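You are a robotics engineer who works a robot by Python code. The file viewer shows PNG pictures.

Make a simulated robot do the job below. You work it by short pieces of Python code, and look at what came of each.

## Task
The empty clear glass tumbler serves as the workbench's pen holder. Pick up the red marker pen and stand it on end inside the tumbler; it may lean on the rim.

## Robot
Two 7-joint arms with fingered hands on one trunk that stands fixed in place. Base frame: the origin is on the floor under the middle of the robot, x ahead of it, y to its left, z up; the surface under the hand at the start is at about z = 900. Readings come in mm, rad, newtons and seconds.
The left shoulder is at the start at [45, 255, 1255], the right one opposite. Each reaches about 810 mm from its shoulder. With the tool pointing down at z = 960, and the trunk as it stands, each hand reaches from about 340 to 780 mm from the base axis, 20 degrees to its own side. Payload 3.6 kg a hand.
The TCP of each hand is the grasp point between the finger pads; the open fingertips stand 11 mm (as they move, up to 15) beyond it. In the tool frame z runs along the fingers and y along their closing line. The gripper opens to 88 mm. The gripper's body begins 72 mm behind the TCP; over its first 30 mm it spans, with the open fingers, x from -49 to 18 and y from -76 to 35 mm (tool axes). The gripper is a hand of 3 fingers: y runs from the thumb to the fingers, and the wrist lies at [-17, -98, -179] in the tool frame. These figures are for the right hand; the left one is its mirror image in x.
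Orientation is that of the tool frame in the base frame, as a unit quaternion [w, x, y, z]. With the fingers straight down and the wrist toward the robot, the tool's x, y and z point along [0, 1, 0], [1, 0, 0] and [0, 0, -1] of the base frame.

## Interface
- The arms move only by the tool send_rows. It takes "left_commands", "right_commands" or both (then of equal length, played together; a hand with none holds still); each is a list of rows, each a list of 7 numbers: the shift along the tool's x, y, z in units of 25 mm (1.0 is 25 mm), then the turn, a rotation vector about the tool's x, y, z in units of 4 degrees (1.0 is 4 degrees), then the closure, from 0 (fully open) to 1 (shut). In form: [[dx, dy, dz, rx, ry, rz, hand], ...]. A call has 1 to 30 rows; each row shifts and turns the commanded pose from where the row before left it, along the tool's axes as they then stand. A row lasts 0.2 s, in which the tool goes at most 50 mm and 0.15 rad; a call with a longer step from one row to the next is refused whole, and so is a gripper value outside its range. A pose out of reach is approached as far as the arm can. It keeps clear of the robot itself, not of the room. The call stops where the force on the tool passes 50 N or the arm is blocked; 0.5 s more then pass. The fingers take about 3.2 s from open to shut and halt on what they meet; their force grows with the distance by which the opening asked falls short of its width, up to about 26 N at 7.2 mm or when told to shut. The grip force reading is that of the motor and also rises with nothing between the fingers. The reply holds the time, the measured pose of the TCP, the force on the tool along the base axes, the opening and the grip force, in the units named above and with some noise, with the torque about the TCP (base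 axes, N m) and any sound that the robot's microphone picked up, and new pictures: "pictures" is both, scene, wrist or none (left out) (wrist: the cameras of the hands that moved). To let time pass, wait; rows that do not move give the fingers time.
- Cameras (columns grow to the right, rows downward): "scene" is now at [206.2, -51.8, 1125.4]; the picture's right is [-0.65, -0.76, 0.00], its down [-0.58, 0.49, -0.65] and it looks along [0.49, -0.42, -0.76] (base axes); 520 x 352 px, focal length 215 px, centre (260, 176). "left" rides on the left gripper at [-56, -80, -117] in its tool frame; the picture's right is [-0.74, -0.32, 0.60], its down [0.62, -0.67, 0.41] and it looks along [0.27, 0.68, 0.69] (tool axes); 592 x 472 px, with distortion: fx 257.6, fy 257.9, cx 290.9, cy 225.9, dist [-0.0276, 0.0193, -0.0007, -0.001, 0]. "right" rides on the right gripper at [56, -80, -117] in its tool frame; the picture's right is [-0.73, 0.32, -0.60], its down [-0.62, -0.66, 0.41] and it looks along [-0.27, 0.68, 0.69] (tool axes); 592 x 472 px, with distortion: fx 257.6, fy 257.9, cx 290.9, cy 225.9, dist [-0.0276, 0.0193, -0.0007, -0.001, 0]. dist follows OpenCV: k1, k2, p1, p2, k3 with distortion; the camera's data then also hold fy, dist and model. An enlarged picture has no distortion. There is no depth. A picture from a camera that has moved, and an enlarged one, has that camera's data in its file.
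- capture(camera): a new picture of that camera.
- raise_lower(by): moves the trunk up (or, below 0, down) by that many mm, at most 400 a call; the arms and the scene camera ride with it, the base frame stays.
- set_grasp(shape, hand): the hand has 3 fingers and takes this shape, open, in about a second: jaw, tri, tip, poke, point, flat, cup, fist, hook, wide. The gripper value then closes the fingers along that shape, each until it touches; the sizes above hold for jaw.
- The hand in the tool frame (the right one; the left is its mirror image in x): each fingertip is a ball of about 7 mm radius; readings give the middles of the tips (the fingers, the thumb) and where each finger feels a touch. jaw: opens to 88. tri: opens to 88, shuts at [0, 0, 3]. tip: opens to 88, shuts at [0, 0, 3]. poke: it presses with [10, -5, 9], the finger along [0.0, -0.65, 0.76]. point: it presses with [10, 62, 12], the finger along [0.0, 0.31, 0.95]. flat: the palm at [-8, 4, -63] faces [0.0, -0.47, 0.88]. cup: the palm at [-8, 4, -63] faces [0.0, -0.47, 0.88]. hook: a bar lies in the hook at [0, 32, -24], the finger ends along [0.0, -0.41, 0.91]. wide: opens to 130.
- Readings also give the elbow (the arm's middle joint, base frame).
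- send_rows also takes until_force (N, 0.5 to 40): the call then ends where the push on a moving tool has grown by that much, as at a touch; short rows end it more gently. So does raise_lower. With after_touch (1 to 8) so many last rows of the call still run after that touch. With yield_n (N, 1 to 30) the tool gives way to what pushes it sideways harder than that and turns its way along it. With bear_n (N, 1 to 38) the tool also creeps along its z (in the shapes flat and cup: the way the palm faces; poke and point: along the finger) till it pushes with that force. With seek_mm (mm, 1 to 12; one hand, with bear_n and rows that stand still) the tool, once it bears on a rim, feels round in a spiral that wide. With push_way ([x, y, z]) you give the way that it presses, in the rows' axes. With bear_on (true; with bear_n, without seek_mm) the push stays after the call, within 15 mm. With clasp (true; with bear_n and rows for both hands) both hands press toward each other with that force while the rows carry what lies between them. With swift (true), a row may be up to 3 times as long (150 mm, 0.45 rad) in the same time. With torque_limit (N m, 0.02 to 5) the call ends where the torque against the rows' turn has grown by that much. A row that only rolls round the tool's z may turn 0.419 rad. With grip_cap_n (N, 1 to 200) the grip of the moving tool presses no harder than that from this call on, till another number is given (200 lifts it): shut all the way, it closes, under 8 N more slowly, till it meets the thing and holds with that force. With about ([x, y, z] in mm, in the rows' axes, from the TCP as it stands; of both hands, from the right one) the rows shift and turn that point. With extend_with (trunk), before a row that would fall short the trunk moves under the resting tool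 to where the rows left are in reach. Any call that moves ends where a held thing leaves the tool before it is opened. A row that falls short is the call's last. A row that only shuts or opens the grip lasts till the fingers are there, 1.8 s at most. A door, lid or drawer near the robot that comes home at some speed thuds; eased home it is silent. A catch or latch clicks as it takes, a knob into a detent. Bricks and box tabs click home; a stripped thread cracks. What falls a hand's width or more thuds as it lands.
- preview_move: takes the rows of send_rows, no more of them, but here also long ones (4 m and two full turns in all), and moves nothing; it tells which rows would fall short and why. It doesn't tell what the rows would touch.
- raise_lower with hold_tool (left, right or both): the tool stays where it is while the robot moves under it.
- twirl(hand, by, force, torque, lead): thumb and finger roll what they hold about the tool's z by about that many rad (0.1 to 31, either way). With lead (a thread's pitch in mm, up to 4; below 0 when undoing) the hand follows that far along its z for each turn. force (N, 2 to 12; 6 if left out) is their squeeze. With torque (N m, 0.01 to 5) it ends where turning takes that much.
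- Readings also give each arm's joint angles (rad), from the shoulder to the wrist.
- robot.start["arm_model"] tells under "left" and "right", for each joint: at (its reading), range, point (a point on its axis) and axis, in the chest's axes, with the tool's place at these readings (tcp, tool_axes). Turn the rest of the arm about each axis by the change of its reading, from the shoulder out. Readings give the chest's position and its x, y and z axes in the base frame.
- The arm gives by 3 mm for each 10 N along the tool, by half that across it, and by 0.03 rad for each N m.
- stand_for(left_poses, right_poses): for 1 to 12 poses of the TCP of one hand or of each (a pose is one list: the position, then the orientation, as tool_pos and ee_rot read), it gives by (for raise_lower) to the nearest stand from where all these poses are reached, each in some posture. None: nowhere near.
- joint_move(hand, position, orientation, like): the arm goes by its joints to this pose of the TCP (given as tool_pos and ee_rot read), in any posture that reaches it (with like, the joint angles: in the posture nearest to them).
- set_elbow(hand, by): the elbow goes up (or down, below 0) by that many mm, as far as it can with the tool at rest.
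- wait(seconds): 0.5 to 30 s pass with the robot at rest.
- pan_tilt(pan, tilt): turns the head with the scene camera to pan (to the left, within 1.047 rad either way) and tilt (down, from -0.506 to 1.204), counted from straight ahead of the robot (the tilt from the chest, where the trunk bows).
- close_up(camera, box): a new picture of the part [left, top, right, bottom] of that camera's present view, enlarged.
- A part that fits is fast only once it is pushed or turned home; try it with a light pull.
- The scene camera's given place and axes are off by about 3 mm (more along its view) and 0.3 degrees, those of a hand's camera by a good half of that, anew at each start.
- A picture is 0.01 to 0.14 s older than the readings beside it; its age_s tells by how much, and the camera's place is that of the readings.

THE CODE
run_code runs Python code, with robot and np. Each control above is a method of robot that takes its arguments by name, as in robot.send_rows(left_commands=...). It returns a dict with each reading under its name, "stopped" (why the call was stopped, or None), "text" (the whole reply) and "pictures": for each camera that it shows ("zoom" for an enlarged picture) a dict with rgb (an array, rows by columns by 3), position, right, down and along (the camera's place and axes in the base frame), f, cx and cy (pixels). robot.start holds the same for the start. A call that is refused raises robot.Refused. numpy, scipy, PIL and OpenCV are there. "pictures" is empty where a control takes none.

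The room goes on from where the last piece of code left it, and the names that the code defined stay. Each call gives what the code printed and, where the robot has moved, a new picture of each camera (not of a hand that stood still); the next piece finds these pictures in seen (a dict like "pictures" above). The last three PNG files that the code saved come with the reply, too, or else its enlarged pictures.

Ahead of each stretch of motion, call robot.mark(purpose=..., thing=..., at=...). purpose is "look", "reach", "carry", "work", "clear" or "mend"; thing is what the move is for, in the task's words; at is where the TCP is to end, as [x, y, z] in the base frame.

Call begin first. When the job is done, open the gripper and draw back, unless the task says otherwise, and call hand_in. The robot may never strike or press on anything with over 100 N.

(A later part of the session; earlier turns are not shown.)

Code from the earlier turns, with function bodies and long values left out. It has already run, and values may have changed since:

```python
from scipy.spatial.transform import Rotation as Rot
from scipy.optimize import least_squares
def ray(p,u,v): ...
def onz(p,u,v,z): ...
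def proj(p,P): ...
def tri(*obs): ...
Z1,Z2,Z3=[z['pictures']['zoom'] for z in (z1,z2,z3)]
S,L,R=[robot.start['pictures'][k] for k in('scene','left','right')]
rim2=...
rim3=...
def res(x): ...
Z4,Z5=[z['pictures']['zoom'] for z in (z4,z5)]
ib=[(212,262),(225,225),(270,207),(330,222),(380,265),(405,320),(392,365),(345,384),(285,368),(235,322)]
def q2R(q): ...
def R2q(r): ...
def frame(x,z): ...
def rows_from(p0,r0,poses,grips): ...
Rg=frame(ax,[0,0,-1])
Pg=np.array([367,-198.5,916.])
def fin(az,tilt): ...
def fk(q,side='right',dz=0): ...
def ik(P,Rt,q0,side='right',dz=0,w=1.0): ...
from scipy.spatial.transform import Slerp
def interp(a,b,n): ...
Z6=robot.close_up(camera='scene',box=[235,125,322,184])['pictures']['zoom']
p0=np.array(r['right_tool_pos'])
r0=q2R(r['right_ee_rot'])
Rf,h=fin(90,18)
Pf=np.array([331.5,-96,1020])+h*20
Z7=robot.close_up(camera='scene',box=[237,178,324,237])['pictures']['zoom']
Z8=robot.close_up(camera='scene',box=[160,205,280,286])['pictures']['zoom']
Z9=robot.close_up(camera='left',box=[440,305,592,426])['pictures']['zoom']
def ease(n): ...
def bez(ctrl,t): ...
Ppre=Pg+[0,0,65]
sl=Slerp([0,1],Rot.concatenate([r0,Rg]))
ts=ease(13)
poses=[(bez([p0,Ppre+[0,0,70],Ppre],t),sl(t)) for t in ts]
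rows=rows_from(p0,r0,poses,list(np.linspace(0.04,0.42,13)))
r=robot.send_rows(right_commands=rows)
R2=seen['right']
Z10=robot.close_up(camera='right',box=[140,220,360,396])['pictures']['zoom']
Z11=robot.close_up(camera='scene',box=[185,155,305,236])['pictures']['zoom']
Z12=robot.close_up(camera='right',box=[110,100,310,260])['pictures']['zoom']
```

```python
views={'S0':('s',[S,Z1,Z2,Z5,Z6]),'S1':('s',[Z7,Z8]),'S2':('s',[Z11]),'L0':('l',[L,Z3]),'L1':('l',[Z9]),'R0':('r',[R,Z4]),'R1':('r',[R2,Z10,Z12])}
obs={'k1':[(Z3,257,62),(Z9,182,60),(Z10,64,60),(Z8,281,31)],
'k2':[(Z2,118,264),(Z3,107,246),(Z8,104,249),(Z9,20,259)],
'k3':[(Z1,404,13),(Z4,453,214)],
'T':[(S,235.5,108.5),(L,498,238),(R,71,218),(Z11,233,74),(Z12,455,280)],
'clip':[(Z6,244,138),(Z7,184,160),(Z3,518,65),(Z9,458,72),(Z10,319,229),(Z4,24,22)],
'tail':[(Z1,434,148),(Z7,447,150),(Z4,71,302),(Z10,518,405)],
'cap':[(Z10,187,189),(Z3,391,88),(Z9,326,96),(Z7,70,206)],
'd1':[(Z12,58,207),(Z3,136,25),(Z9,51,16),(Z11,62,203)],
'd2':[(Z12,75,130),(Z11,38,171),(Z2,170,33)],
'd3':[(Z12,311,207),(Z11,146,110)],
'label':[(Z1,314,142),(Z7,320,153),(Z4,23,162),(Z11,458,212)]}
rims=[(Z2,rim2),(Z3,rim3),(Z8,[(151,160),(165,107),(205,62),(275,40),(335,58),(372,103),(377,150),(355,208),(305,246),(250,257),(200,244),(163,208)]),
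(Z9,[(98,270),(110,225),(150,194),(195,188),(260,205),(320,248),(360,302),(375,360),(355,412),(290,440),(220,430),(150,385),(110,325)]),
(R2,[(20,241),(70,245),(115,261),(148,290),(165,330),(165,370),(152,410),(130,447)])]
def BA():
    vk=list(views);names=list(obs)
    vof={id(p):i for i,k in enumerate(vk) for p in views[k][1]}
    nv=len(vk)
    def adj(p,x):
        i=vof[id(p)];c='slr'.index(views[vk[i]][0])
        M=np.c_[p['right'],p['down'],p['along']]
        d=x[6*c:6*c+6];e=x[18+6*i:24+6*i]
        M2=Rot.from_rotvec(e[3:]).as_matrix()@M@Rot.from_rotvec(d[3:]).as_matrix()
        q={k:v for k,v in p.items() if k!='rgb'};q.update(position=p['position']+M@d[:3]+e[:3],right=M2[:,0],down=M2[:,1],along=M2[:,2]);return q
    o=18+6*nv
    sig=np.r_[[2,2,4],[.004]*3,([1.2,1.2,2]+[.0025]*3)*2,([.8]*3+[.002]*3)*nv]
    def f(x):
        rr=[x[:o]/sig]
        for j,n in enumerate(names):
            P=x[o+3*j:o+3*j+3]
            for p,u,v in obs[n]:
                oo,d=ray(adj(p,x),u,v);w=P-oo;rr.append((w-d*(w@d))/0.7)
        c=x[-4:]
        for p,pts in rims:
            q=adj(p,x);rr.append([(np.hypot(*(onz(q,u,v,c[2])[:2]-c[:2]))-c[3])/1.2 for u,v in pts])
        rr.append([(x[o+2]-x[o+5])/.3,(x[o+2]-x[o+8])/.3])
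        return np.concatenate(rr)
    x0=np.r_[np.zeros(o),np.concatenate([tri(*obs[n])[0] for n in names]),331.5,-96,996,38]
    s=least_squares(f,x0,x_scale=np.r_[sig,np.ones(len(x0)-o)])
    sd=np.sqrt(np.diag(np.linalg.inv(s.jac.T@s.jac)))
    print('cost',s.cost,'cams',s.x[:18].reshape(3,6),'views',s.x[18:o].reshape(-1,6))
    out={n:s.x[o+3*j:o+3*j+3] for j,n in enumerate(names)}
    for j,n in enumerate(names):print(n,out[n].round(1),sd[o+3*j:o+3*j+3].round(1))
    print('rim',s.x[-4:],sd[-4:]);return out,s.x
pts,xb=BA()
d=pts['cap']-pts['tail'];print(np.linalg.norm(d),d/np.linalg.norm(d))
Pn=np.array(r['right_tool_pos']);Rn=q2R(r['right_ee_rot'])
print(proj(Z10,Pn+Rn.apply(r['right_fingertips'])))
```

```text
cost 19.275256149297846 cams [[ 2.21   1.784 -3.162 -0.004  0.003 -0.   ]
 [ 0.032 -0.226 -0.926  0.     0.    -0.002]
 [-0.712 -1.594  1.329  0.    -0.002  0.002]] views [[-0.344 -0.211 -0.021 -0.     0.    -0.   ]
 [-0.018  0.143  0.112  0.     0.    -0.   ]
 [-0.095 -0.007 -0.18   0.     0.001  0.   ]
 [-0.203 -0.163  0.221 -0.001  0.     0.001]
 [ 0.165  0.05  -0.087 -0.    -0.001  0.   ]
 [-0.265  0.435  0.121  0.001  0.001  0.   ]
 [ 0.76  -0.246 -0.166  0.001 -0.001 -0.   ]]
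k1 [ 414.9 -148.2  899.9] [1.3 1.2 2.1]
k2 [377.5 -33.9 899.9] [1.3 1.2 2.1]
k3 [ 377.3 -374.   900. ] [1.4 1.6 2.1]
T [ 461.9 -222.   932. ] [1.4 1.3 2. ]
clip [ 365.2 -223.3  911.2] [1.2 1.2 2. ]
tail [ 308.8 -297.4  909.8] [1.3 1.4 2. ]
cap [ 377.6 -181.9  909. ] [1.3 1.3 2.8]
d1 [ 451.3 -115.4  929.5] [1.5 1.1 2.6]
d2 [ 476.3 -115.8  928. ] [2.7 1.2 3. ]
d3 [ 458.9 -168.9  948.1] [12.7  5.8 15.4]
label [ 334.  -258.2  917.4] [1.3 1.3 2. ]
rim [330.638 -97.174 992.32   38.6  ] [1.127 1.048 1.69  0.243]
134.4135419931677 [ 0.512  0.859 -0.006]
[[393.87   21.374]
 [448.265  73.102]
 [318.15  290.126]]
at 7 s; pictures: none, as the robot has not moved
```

```python
def cur(r): return np.array(r['right_tool_pos']),q2R(r['right_ee_rot'])
def show(r): print('\n'.join(l for l in r['text'].split('\n') if not l.startswith(('left','chest','head','trunk'))))
Pg=np.array([367.5,-201.5,914.]);Rg=frame([0.512,0.859,0],[0,0,-1])
pc,rc=cur(r)
poses=interp((pc,rc),(Pg,Rg),14)
r=robot.send_rows(right_commands=rows_from(pc,rc,poses,list(np.linspace(0.43,0.52,14))),until_force=5);show(r)
```

```text
t: 9.8
right_tool_pos: [368.3, -202.6, 914.5]
right_ee_rot: [-0.001, 0.869, 0.496, -0.002]
right_wrist_force: [0.3, 0.0, -0.2]
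right_moment: [0.02, 0.02, -0.01]
right_opening: 42.2
right_gripper_force: 0.1
right_shape: jaw
right_fingertips: [[10.2, 28.2, 4.0], [-9.3, 27.3, 3.8], [-0.2, -28.1, 2.5]]
right_joint angles: [0.126, 0.468, -0.841, 1.817, -0.246, -1.435, 1.447]
right_elbow: [77.1, -376.8, 1134.7]
right joints allow a turn about the tool's z of: [1.222, -1.571]
at 10 s; pictures: scene, right
```

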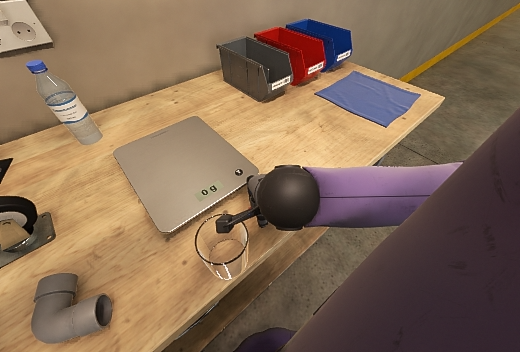

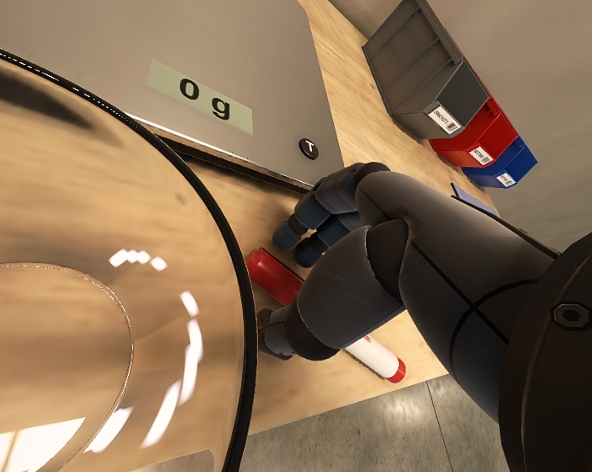

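```python
R3=seen['right']
Z13=robot.close_up(camera='right',box=[200,200,440,392])['pictures']['zoom']
print(proj(Z13,np.array([pts['cap'],pts['tail'],pts['clip']])),proj(R3,pts['T']))
print(proj(Z10,np.array([pts['cap'],pts['tail'],pts['clip']])))
```

```text
[[120.615 141.859]
 [485.05  418.952]
 [268.374 205.36 ]] [[309.414 146.431]]
[[184.083 175.925]
 [511.14  395.802]
 [315.307 221.319]]
at 10 s; pictures: 029_zoom.png
```

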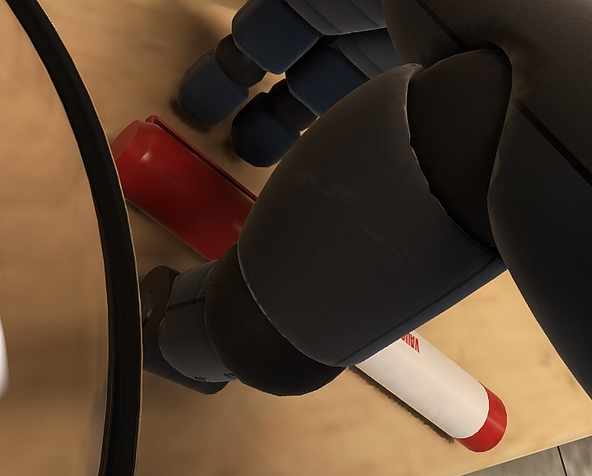

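```python
rows=[[0,-0.02,0.03,0,0,0,0.58],[0,-0.02,0.03,0,0,0,0.64],[0,0,0,0,0,0,1.0],[0,0,0,0,0,0,1.0]]
r=robot.send_rows(right_commands=rows,grip_cap_n=14);show(r)
Z14=robot.close_up(camera='right',box=[200,200,440,392])['pictures']['zoom']
```

```text
t: 12.2
right_tool_pos: [367.0, -201.8, 912.0]
right_ee_rot: [0.0, 0.869, 0.496, -0.001]
right_wrist_force: [0.1, -1.2, 1.1]
right_mean force: [-0.02, -0.33, 0.51]
right_moment: [0.0, 0.01, 0.02]
right_opening: 14.3
right_gripper_force: 13.6
right_shape: jaw
right_fingertips: [[10.0, 13.4, 3.2], [-9.9, 13.5, 3.6], [0.8, -15.2, 1.9]]
right_touch: [[10.1, 8.9, 4.0], [-11.0, 8.8, 2.6], [-0.3, -9.0, 2.0]]
right_joint angles: [0.124, 0.464, -0.845, 1.81, -0.251, -1.431, 1.45]
right_elbow: [74.9, -374.4, 1131.4]
right joints allow a turn about the tool's z of: [1.396, -1.571]
at 12 s; pictures: scene, right, 031_zoom.png
```

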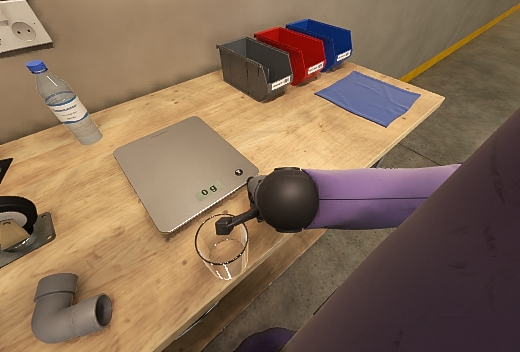

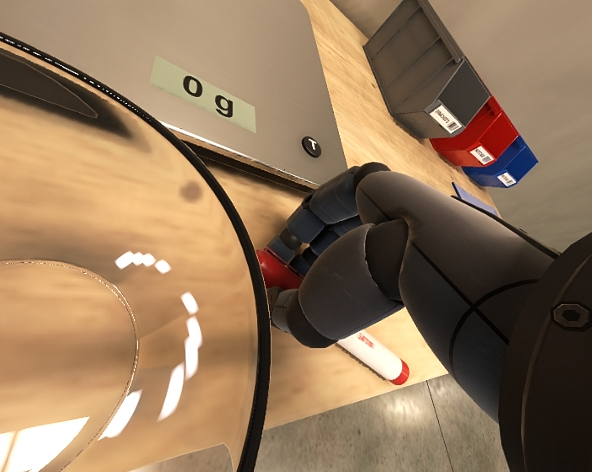

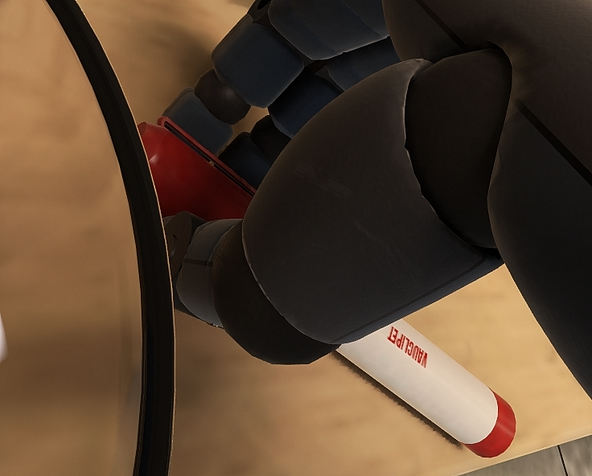

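```python
TC=np.array([330.6,-97.2]);tail_t=np.array([-112,0,2.5])
pc,rc=cur(r)
Rf,h=fin(90,18)
Ph=np.r_[TC,1016]+h*(-10)-Rf.apply(tail_t)
sl=Slerp([0,1],Rot.concatenate([rc,Rf]))
def ss(t):t=np.clip(t,0,1);return t*t*(3-2*t)
n=22
poses=[]
for i in range(1,n+1):
    u=i/n;t=ss(u)
    poses.append((bez([pc,pc+[0,-12,140],Ph+[10,-90,35],Ph],t),sl(ss((u-0.14)/0.86))))
def clr(P):
    dr=np.hypot(*(P[:2]-TC))-40;dz=P[2]-994
    return np.hypot(max(dr,0),max(dz,0))
for P,Rt in poses:
    mk=min(clr(P+Rt.apply([s,0,2.5])) for s in np.linspace(-112,22,20))-9
    bx=min(clr(P+Rt.apply([x,y,z])) for x in(-49,20) for y in np.linspace(-76,50,8) for z in np.linspace(-110,10,8))
    print(P.round(),(P+Rt.apply(tail_t)).round(),round(mk),round(bx),round(clr(P+Rt.apply([56,-80,-117]))))
rows=rows_from(pc,rc,poses,[1]*n)
print(robot.preview_move(right_commands=rows)['text'],np.abs(np.array(rows)).max(0))
```

```text
[ 367. -202.  915.] [ 310. -298.  912.] 49 12 38
[ 367. -203.  922.] [ 310. -299.  919.] 50 13 45
[ 367. -203.  933.] [ 310. -300.  931.] 50 14 56
[ 366. -204.  948.] [ 310. -300.  945.] 50 14 71
[ 366. -203.  965.] [ 310. -300.  959.] 50 15 91
[ 365. -202.  985.] [ 311. -300.  974.] 48 15 113
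[ 363. -200. 1005.] [ 311. -298.  988.] 46 17 137
[ 361. -197. 1026.] [ 312. -294. 1001.] 51 33 162
[ 359. -192. 1047.] [ 313. -288. 1013.] 62 54 186
[ 356. -185. 1066.] [ 315. -280. 1022.] 76 74 208
[ 353. -177. 1083.] [ 316. -268. 1030.] 87 91 228
[ 349. -167. 1098.] [ 317. -254. 1036.] 92 92 243
[ 346. -156. 1110.] [ 319. -238. 1039.] 90 92 254
[ 343. -144. 1119.] [ 321. -220. 1040.] 82 91 261
[ 340. -132. 1126.] [ 322. -201. 1039.] 69 90 263
[ 337. -120. 1129.] [ 324. -181. 1036.] 52 89 261
[ 335. -108. 1130.] [ 326. -162. 1032.] 37 87 256
[ 334.  -98. 1129.] [ 327. -144. 1028.] 26 86 250
[ 332.  -88. 1128.] [ 329. -129. 1023.] 20 84 242
[ 331.  -81. 1126.] [ 330. -117. 1020.] 17 82 235
[ 331.  -77. 1124.] [ 330. -110. 1017.] 14 80 231
[ 331.  -75. 1123.] [ 331. -107. 1016.] 13 80 229
every row is in reach
right fingertips at the last pose, as now bent (base frame): [[342.0, -69.0, 1131.0], [342.0, -75.0, 1112.0], [314.0, -73.0, 1122.0]] [0.568 0.299 0.815 0.378 1.391 0.524 1.   ]
at 12 s; pictures: scene
```

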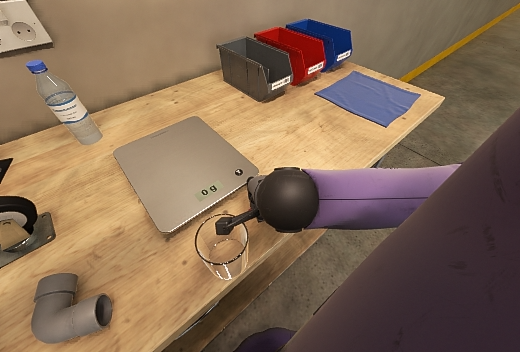

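```python
robot.mark(purpose='carry',thing='red marker pen',at=[float(v) for v in Ph])
r=robot.send_rows(right_commands=rows);show(r)
Z15=robot.close_up(camera='right',box=[200,200,500,440])['pictures']['zoom']
Z16=robot.close_up(camera='scene',box=[90,90,370,290])['pictures']['zoom']
Z17=robot.close_up(camera='left',box=[400,300,592,454])['pictures']['zoom']
```

```text
t: 17.0
right_tool_pos: [330.4, -76.8, 1122.9]
right_ee_rot: [-0.415, 0.572, 0.57, 0.419]
right_wrist_force: [0.6, -0.2, 0.2]
right_moment: [0.02, 0.0, 0.01]
right_opening: 14.1
right_gripper_force: 13.8
right_shape: jaw
right_fingertips: [[10.0, 13.4, 3.2], [-9.9, 13.5, 3.6], [0.8, -15.2, 1.9]]
right_touch: [[9.3, 7.3, 2.6], [-9.9, 8.6, 3.0], [0.2, -9.1, 1.6]]
right_joint angles: [-0.059, 0.777, -0.653, 2.199, 0.642, -0.272, 1.269]
right_elbow: [32.0, -462.3, 1182.4]
right joints allow a turn about the tool's z of: [2.269, -6.283]
at 17 s; pictures: scene, right, 036_zoom.png, 037_zoom.png, 038_zoom.png
```

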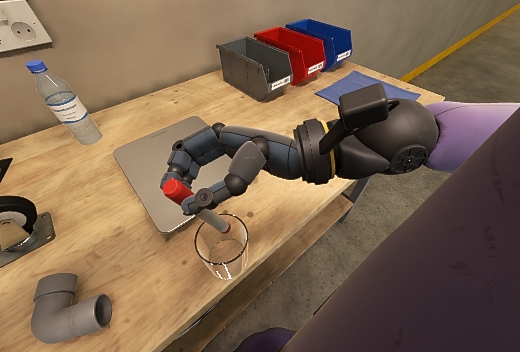

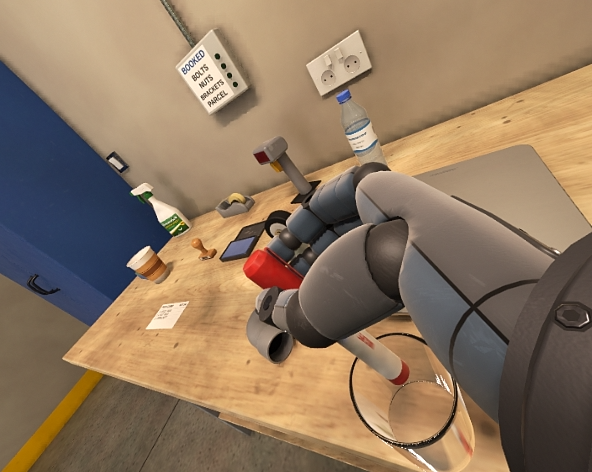

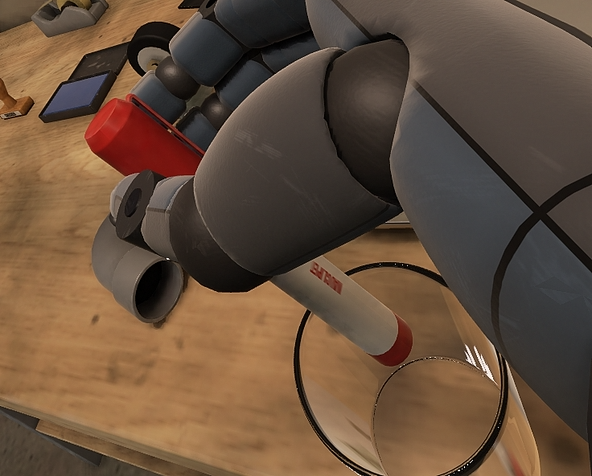

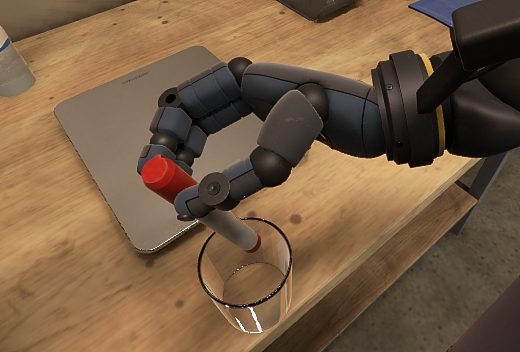

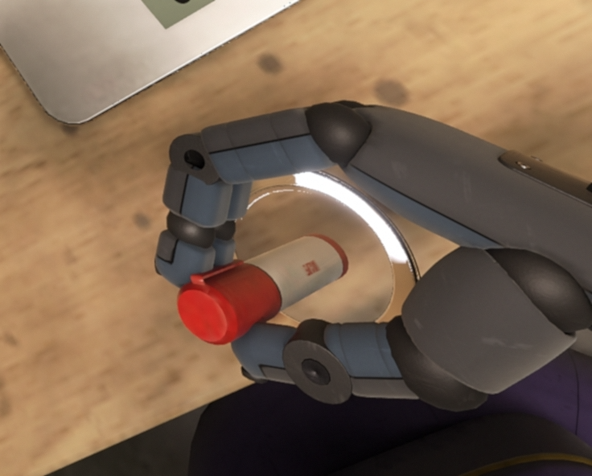

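```python
def fix(p,c):
    d=xb[6*c:6*c+6];M=np.c_[p['right'],p['down'],p['along']];M2=M@Rot.from_rotvec(d[3:]).as_matrix()
    q={k:v for k,v in p.items() if k!='rgb'};q.update(position=p['position']+M@d[:3],right=M2[:,0],down=M2[:,1],along=M2[:,2]);return q
pc,rc=cur(r)
F15,F16,F17=fix(Z15,2),fix(Z16,0),fix(Z17,1)
T,e=tri((F15,398,342),(F16,252,245),(F17,328,257));print(T,e,rc.inv().apply(T-pc))
Cp,e=tri((F15,102,119),(F16,155,169),(F17,204,315));print(Cp,e,rc.inv().apply(Cp-pc))
def fitc(sets,x0):
    s=least_squares(lambda x:[np.hypot(*(onz(p,u,v,x[2])[:2]-x[:2]))-x[3] for p,ps in sets for u,v in ps],x0);return s.x,np.round(s.fun,1)
rim15=[(297,365),(305,320),(350,272),(385,264),(430,273),(503,400),(500,440),(480,470),(305,420),(335,466)]
print(fitc([(F15,rim15),(fix(Z8,0),rims[2][1]),(fix(Z9,1),rims[3][1])],[331,-97,993,38]))
fl15=[(374,425),(380,392),(400,367),(435,357),(470,364),(492,381),(380,460)]
fl8=[(211,235),(218,200),(245,165),(295,148),(335,156),(360,178)]
print(fitc([(F15,fl15),(fix(Z8,0),fl8),(fix(Z3,1),ib)],[331,-97,910,30]))
```

```text
[ 327.276 -106.384 1013.991] [2.2, 1.6, 1.7] [-112.743   -3.274    4.945]
[ 326.82   -66.964 1145.668] [0.7, 0.7, 0.7] [24.685 -3.57   2.418]
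(array([330.037, -97.421, 993.174,  38.874]), array([-0.9, -0.2,  1. ,  1.2,  1. , -0.3,  1.7,  2. ,  1.2,  2.5, -0.6,
       -0.4,  0.2, -0.1, -1. , -1.1, -1.1, -0.1, -0.3, -0.5, -0.5, -0.6,
       -0.5,  0. ,  0.2,  0. , -0.2, -0.7, -0.5, -0.1, -0.3, -0.7,  0. ,
        0.3, -0.6]))
(array([330.992, -97.266, 914.943,  32.134]), array([-0.6, -0.6, -0.2,  0.3,  1.8,  1.2,  0.3, -0.5, -0.2,  0. , -0.7,
        0. ,  0.6,  0.4,  0.6, -0.6, -1.3, -1.5, -0.1,  0.6,  0.6,  0.4,
       -0.5]))
at 17 s; pictures: none, as the robot has not moved
```

```python
tail_t=np.array([-112,-2,3.5])
Rf,h=fin(90,24)
T0=pc+rc.apply(tail_t);T1=np.r_[TC,930]+h*(-15);T2=np.r_[TC,909]+h*(-15)
sl=Slerp([0,1],Rot.concatenate([rc,Rf]))
poses=[(T0+(T1-T0)*t-sl(t).apply(tail_t),sl(t)) for t in ease(9)]
Pend=np.r_[TC,916]+h*(-15)-Rf.apply(tail_t)
robot.mark(purpose='carry',thing='red marker pen',at=[float(v) for v in Pend])
poses+=interp(poses[-1],(T2-Rf.apply(tail_t),Rf),14)
r=robot.send_rows(right_commands=rows_from(pc,rc,poses,[1]*len(poses)),until_force=2.5);show(r)
pc,rc=cur(r);print('tail',pc+rc.apply(tail_t))
Z18=robot.close_up(camera='right',box=[200,220,500,460])['pictures']['zoom']
Z19=robot.close_up(camera='scene',box=[140,185,300,293])['pictures']['zoom']
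Z20=robot.close_up(camera='left',box=[420,320,572,441])['pictures']['zoom']
```

```text
t: 23.7
right_tool_pos: [333.3, -68.3, 1018.6]
right_ee_rot: [-0.385, 0.592, 0.595, 0.383]
right_wrist_force: [-0.4, 1.2, 1.0]
right_moment: [0.01, 0.01, 0.02]
right_opening: 13.1
right_gripper_force: 13.9
right_shape: jaw
right_fingertips: [[10.0, 13.4, 3.2], [-9.9, 13.5, 3.6], [1.1, -14.4, 1.9]]
right_touch: [[10.4, 8.1, 3.3], [-9.2, 7.9, 2.7], [0.4, -10.4, 1.4]]
right_joint angles: [0.01, 0.705, -0.834, 1.899, 0.616, -0.122, 1.143]
right_elbow: [43.8, -438.0, 1164.3]
right joints allow a turn about the tool's z of: [2.618, -5.411]
stopped in row 21 (right hand): the force on the tool changed by as much as was asked; the commanded pose now lies on the row's line, as far along as the tool got
tail [ 331.511 -111.017  915.003]
at 24 s; pictures: scene, right, 041_zoom.png, 042_zoom.png, 043_zoom.png
```

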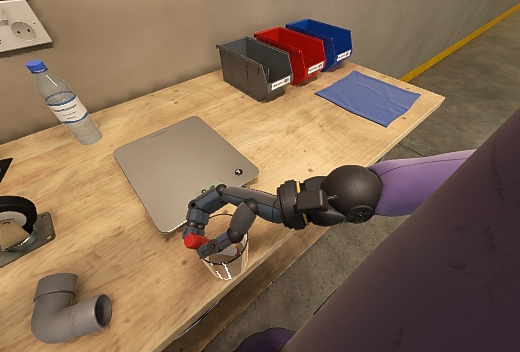

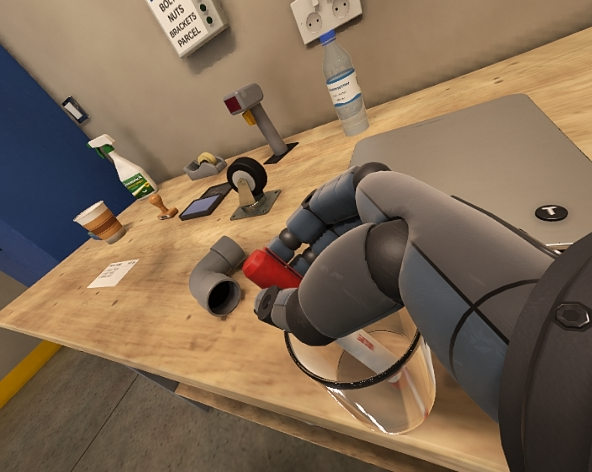

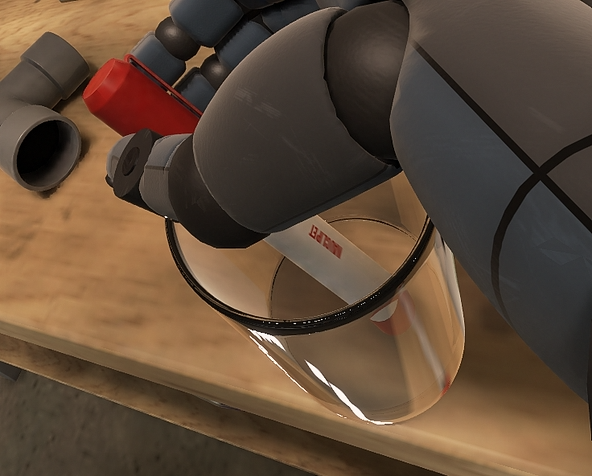

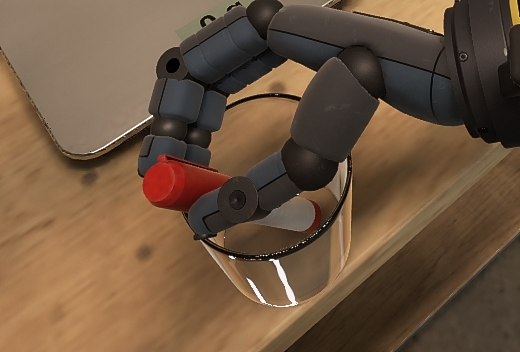

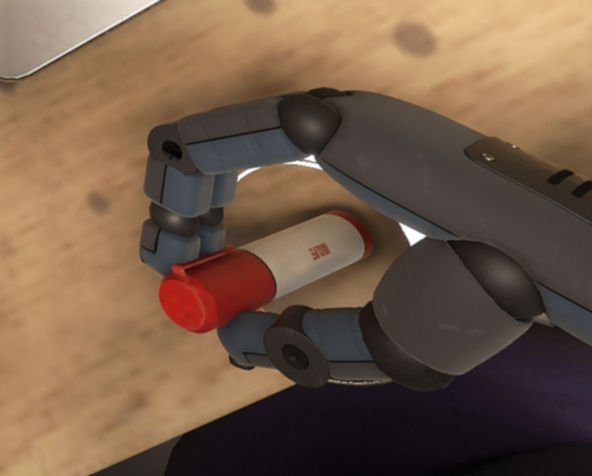

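```python
Pout=pc+np.array([10,-120,90])
robot.mark(purpose='clear',thing='red marker pen',at=[float(v) for v in Pout])
r=robot.send_rows(right_commands=[[0]*6+[g] for g in (0.78,0.7,0.62,0.54,0.48)]);show(r)
Z21=robot.close_up(camera='scene',box=[140,185,300,293])['pictures']['zoom']
Z22=robot.close_up(camera='left',box=[420,320,572,441])['pictures']['zoom']
```

```text
t: 26.1
right_tool_pos: [332.4, -69.5, 1018.5]
right_ee_rot: [-0.385, 0.592, 0.595, 0.383]
right_wrist_force: [-1.1, 0.4, -1.0]
right_mean force: [0.01, 0.14, 0.59]
right_moment: [0.03, -0.03, 0.04]
right_opening: 44.1
right_gripper_force: 0.0
right_shape: jaw
right_fingertips: [[9.7, 30.7, 3.1], [-9.5, 30.2, 2.8], [-1.0, -30.4, 2.8]]
right_joint angles: [0.009, 0.705, -0.833, 1.901, 0.616, -0.122, 1.143]
right_elbow: [44.3, -437.7, 1166.7]
right joints allow a turn about the tool's z of: [2.618, -5.411]
at 26 s; pictures: scene, right, 046_zoom.png, 047_zoom.png
```

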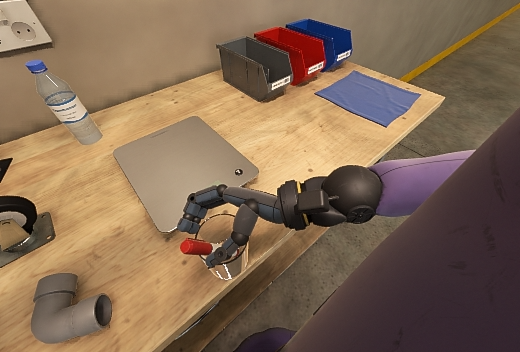

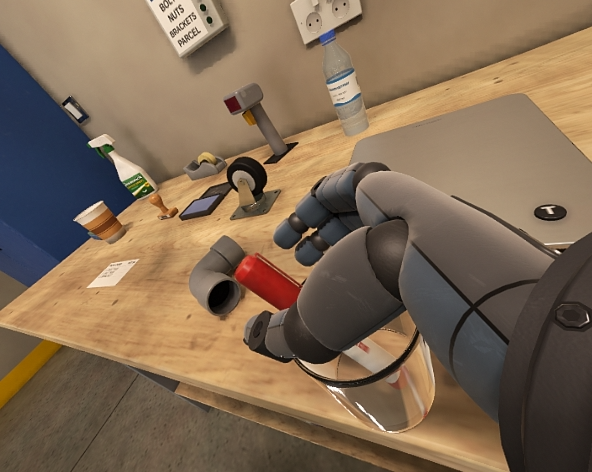

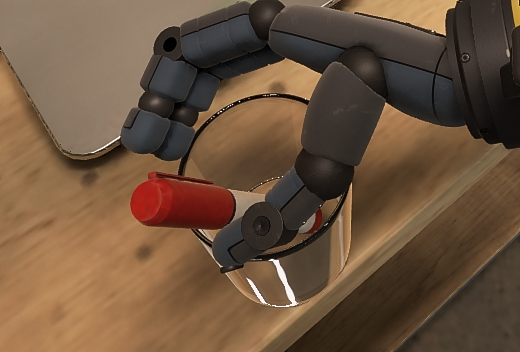

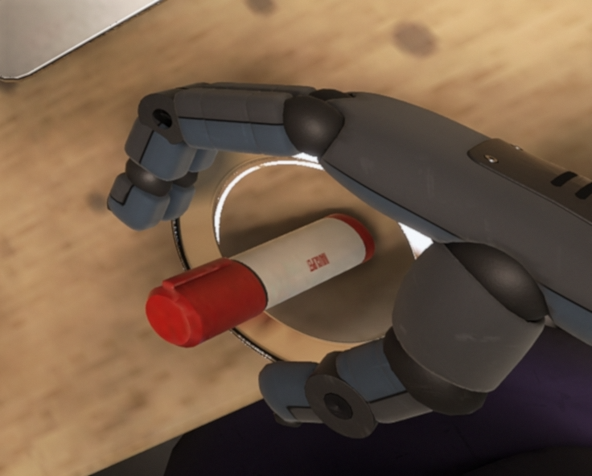

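```python
pc,rc=cur(r)
poses=[(pc+(Pout-pc)*t,rc) for t in ease(9)]
rows=rows_from(pc,rc,poses,list(np.linspace(0.44,0,9)))
pv=robot.preview_move(right_commands=rows)['text'];print(pv)
if pv.startswith('every row'):
    r=robot.send_rows(right_commands=rows);show(r)
Z23=robot.close_up(camera='scene',box=[160,205,280,286])['pictures']['zoom']
Z24=robot.close_up(camera='left',box=[440,305,592,426])['pictures']['zoom']
```

```text
every row is in reach
right fingertips at the last pose, as now bent (base frame): [[372.0, -180.0, 1116.0], [372.0, -189.0, 1098.0], [312.0, -185.0, 1106.0]]
t: 29.0
right_tool_pos: [343.0, -188.8, 1108.2]
right_ee_rot: [-0.385, 0.593, 0.595, 0.383]
right_wrist_force: [0.4, 0.5, 0.2]
right_moment: [-0.01, -0.01, 0.01]
right_opening: 87.7
right_gripper_force: 0.1
right_shape: jaw
right_fingertips: [[9.2, 51.8, 3.2], [-10.1, 51.2, 4.4], [0.4, -51.4, 0.6]]
right_joint angles: [0.185, 1.241, -0.932, 2.115, 0.85, 0.065, 1.307]
right_elbow: [63.9, -541.5, 1293.9]
right joints allow a turn about the tool's z of: [2.618, -6.283]
at 29 s; pictures: scene, right, 051_zoom.png, 052_zoom.png
```

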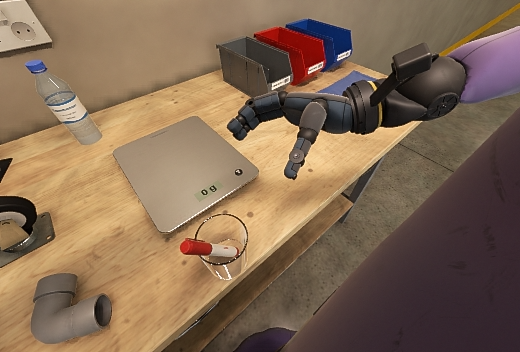

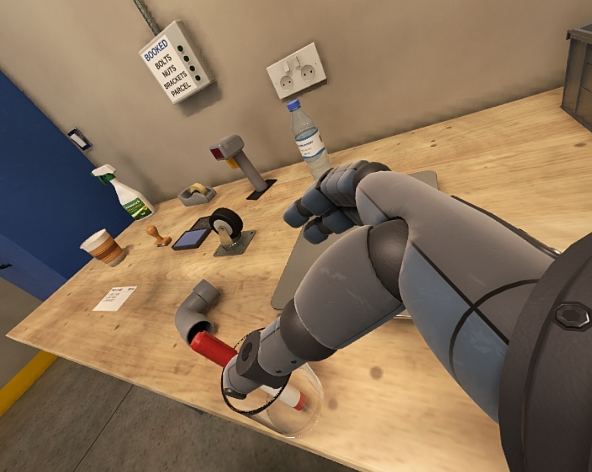

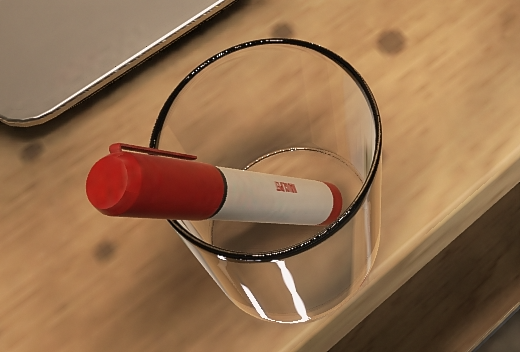

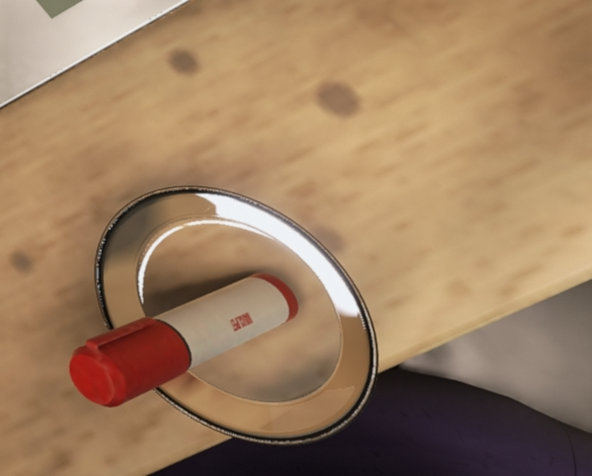

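Request:
hand_in()

```text
Handed in.
```

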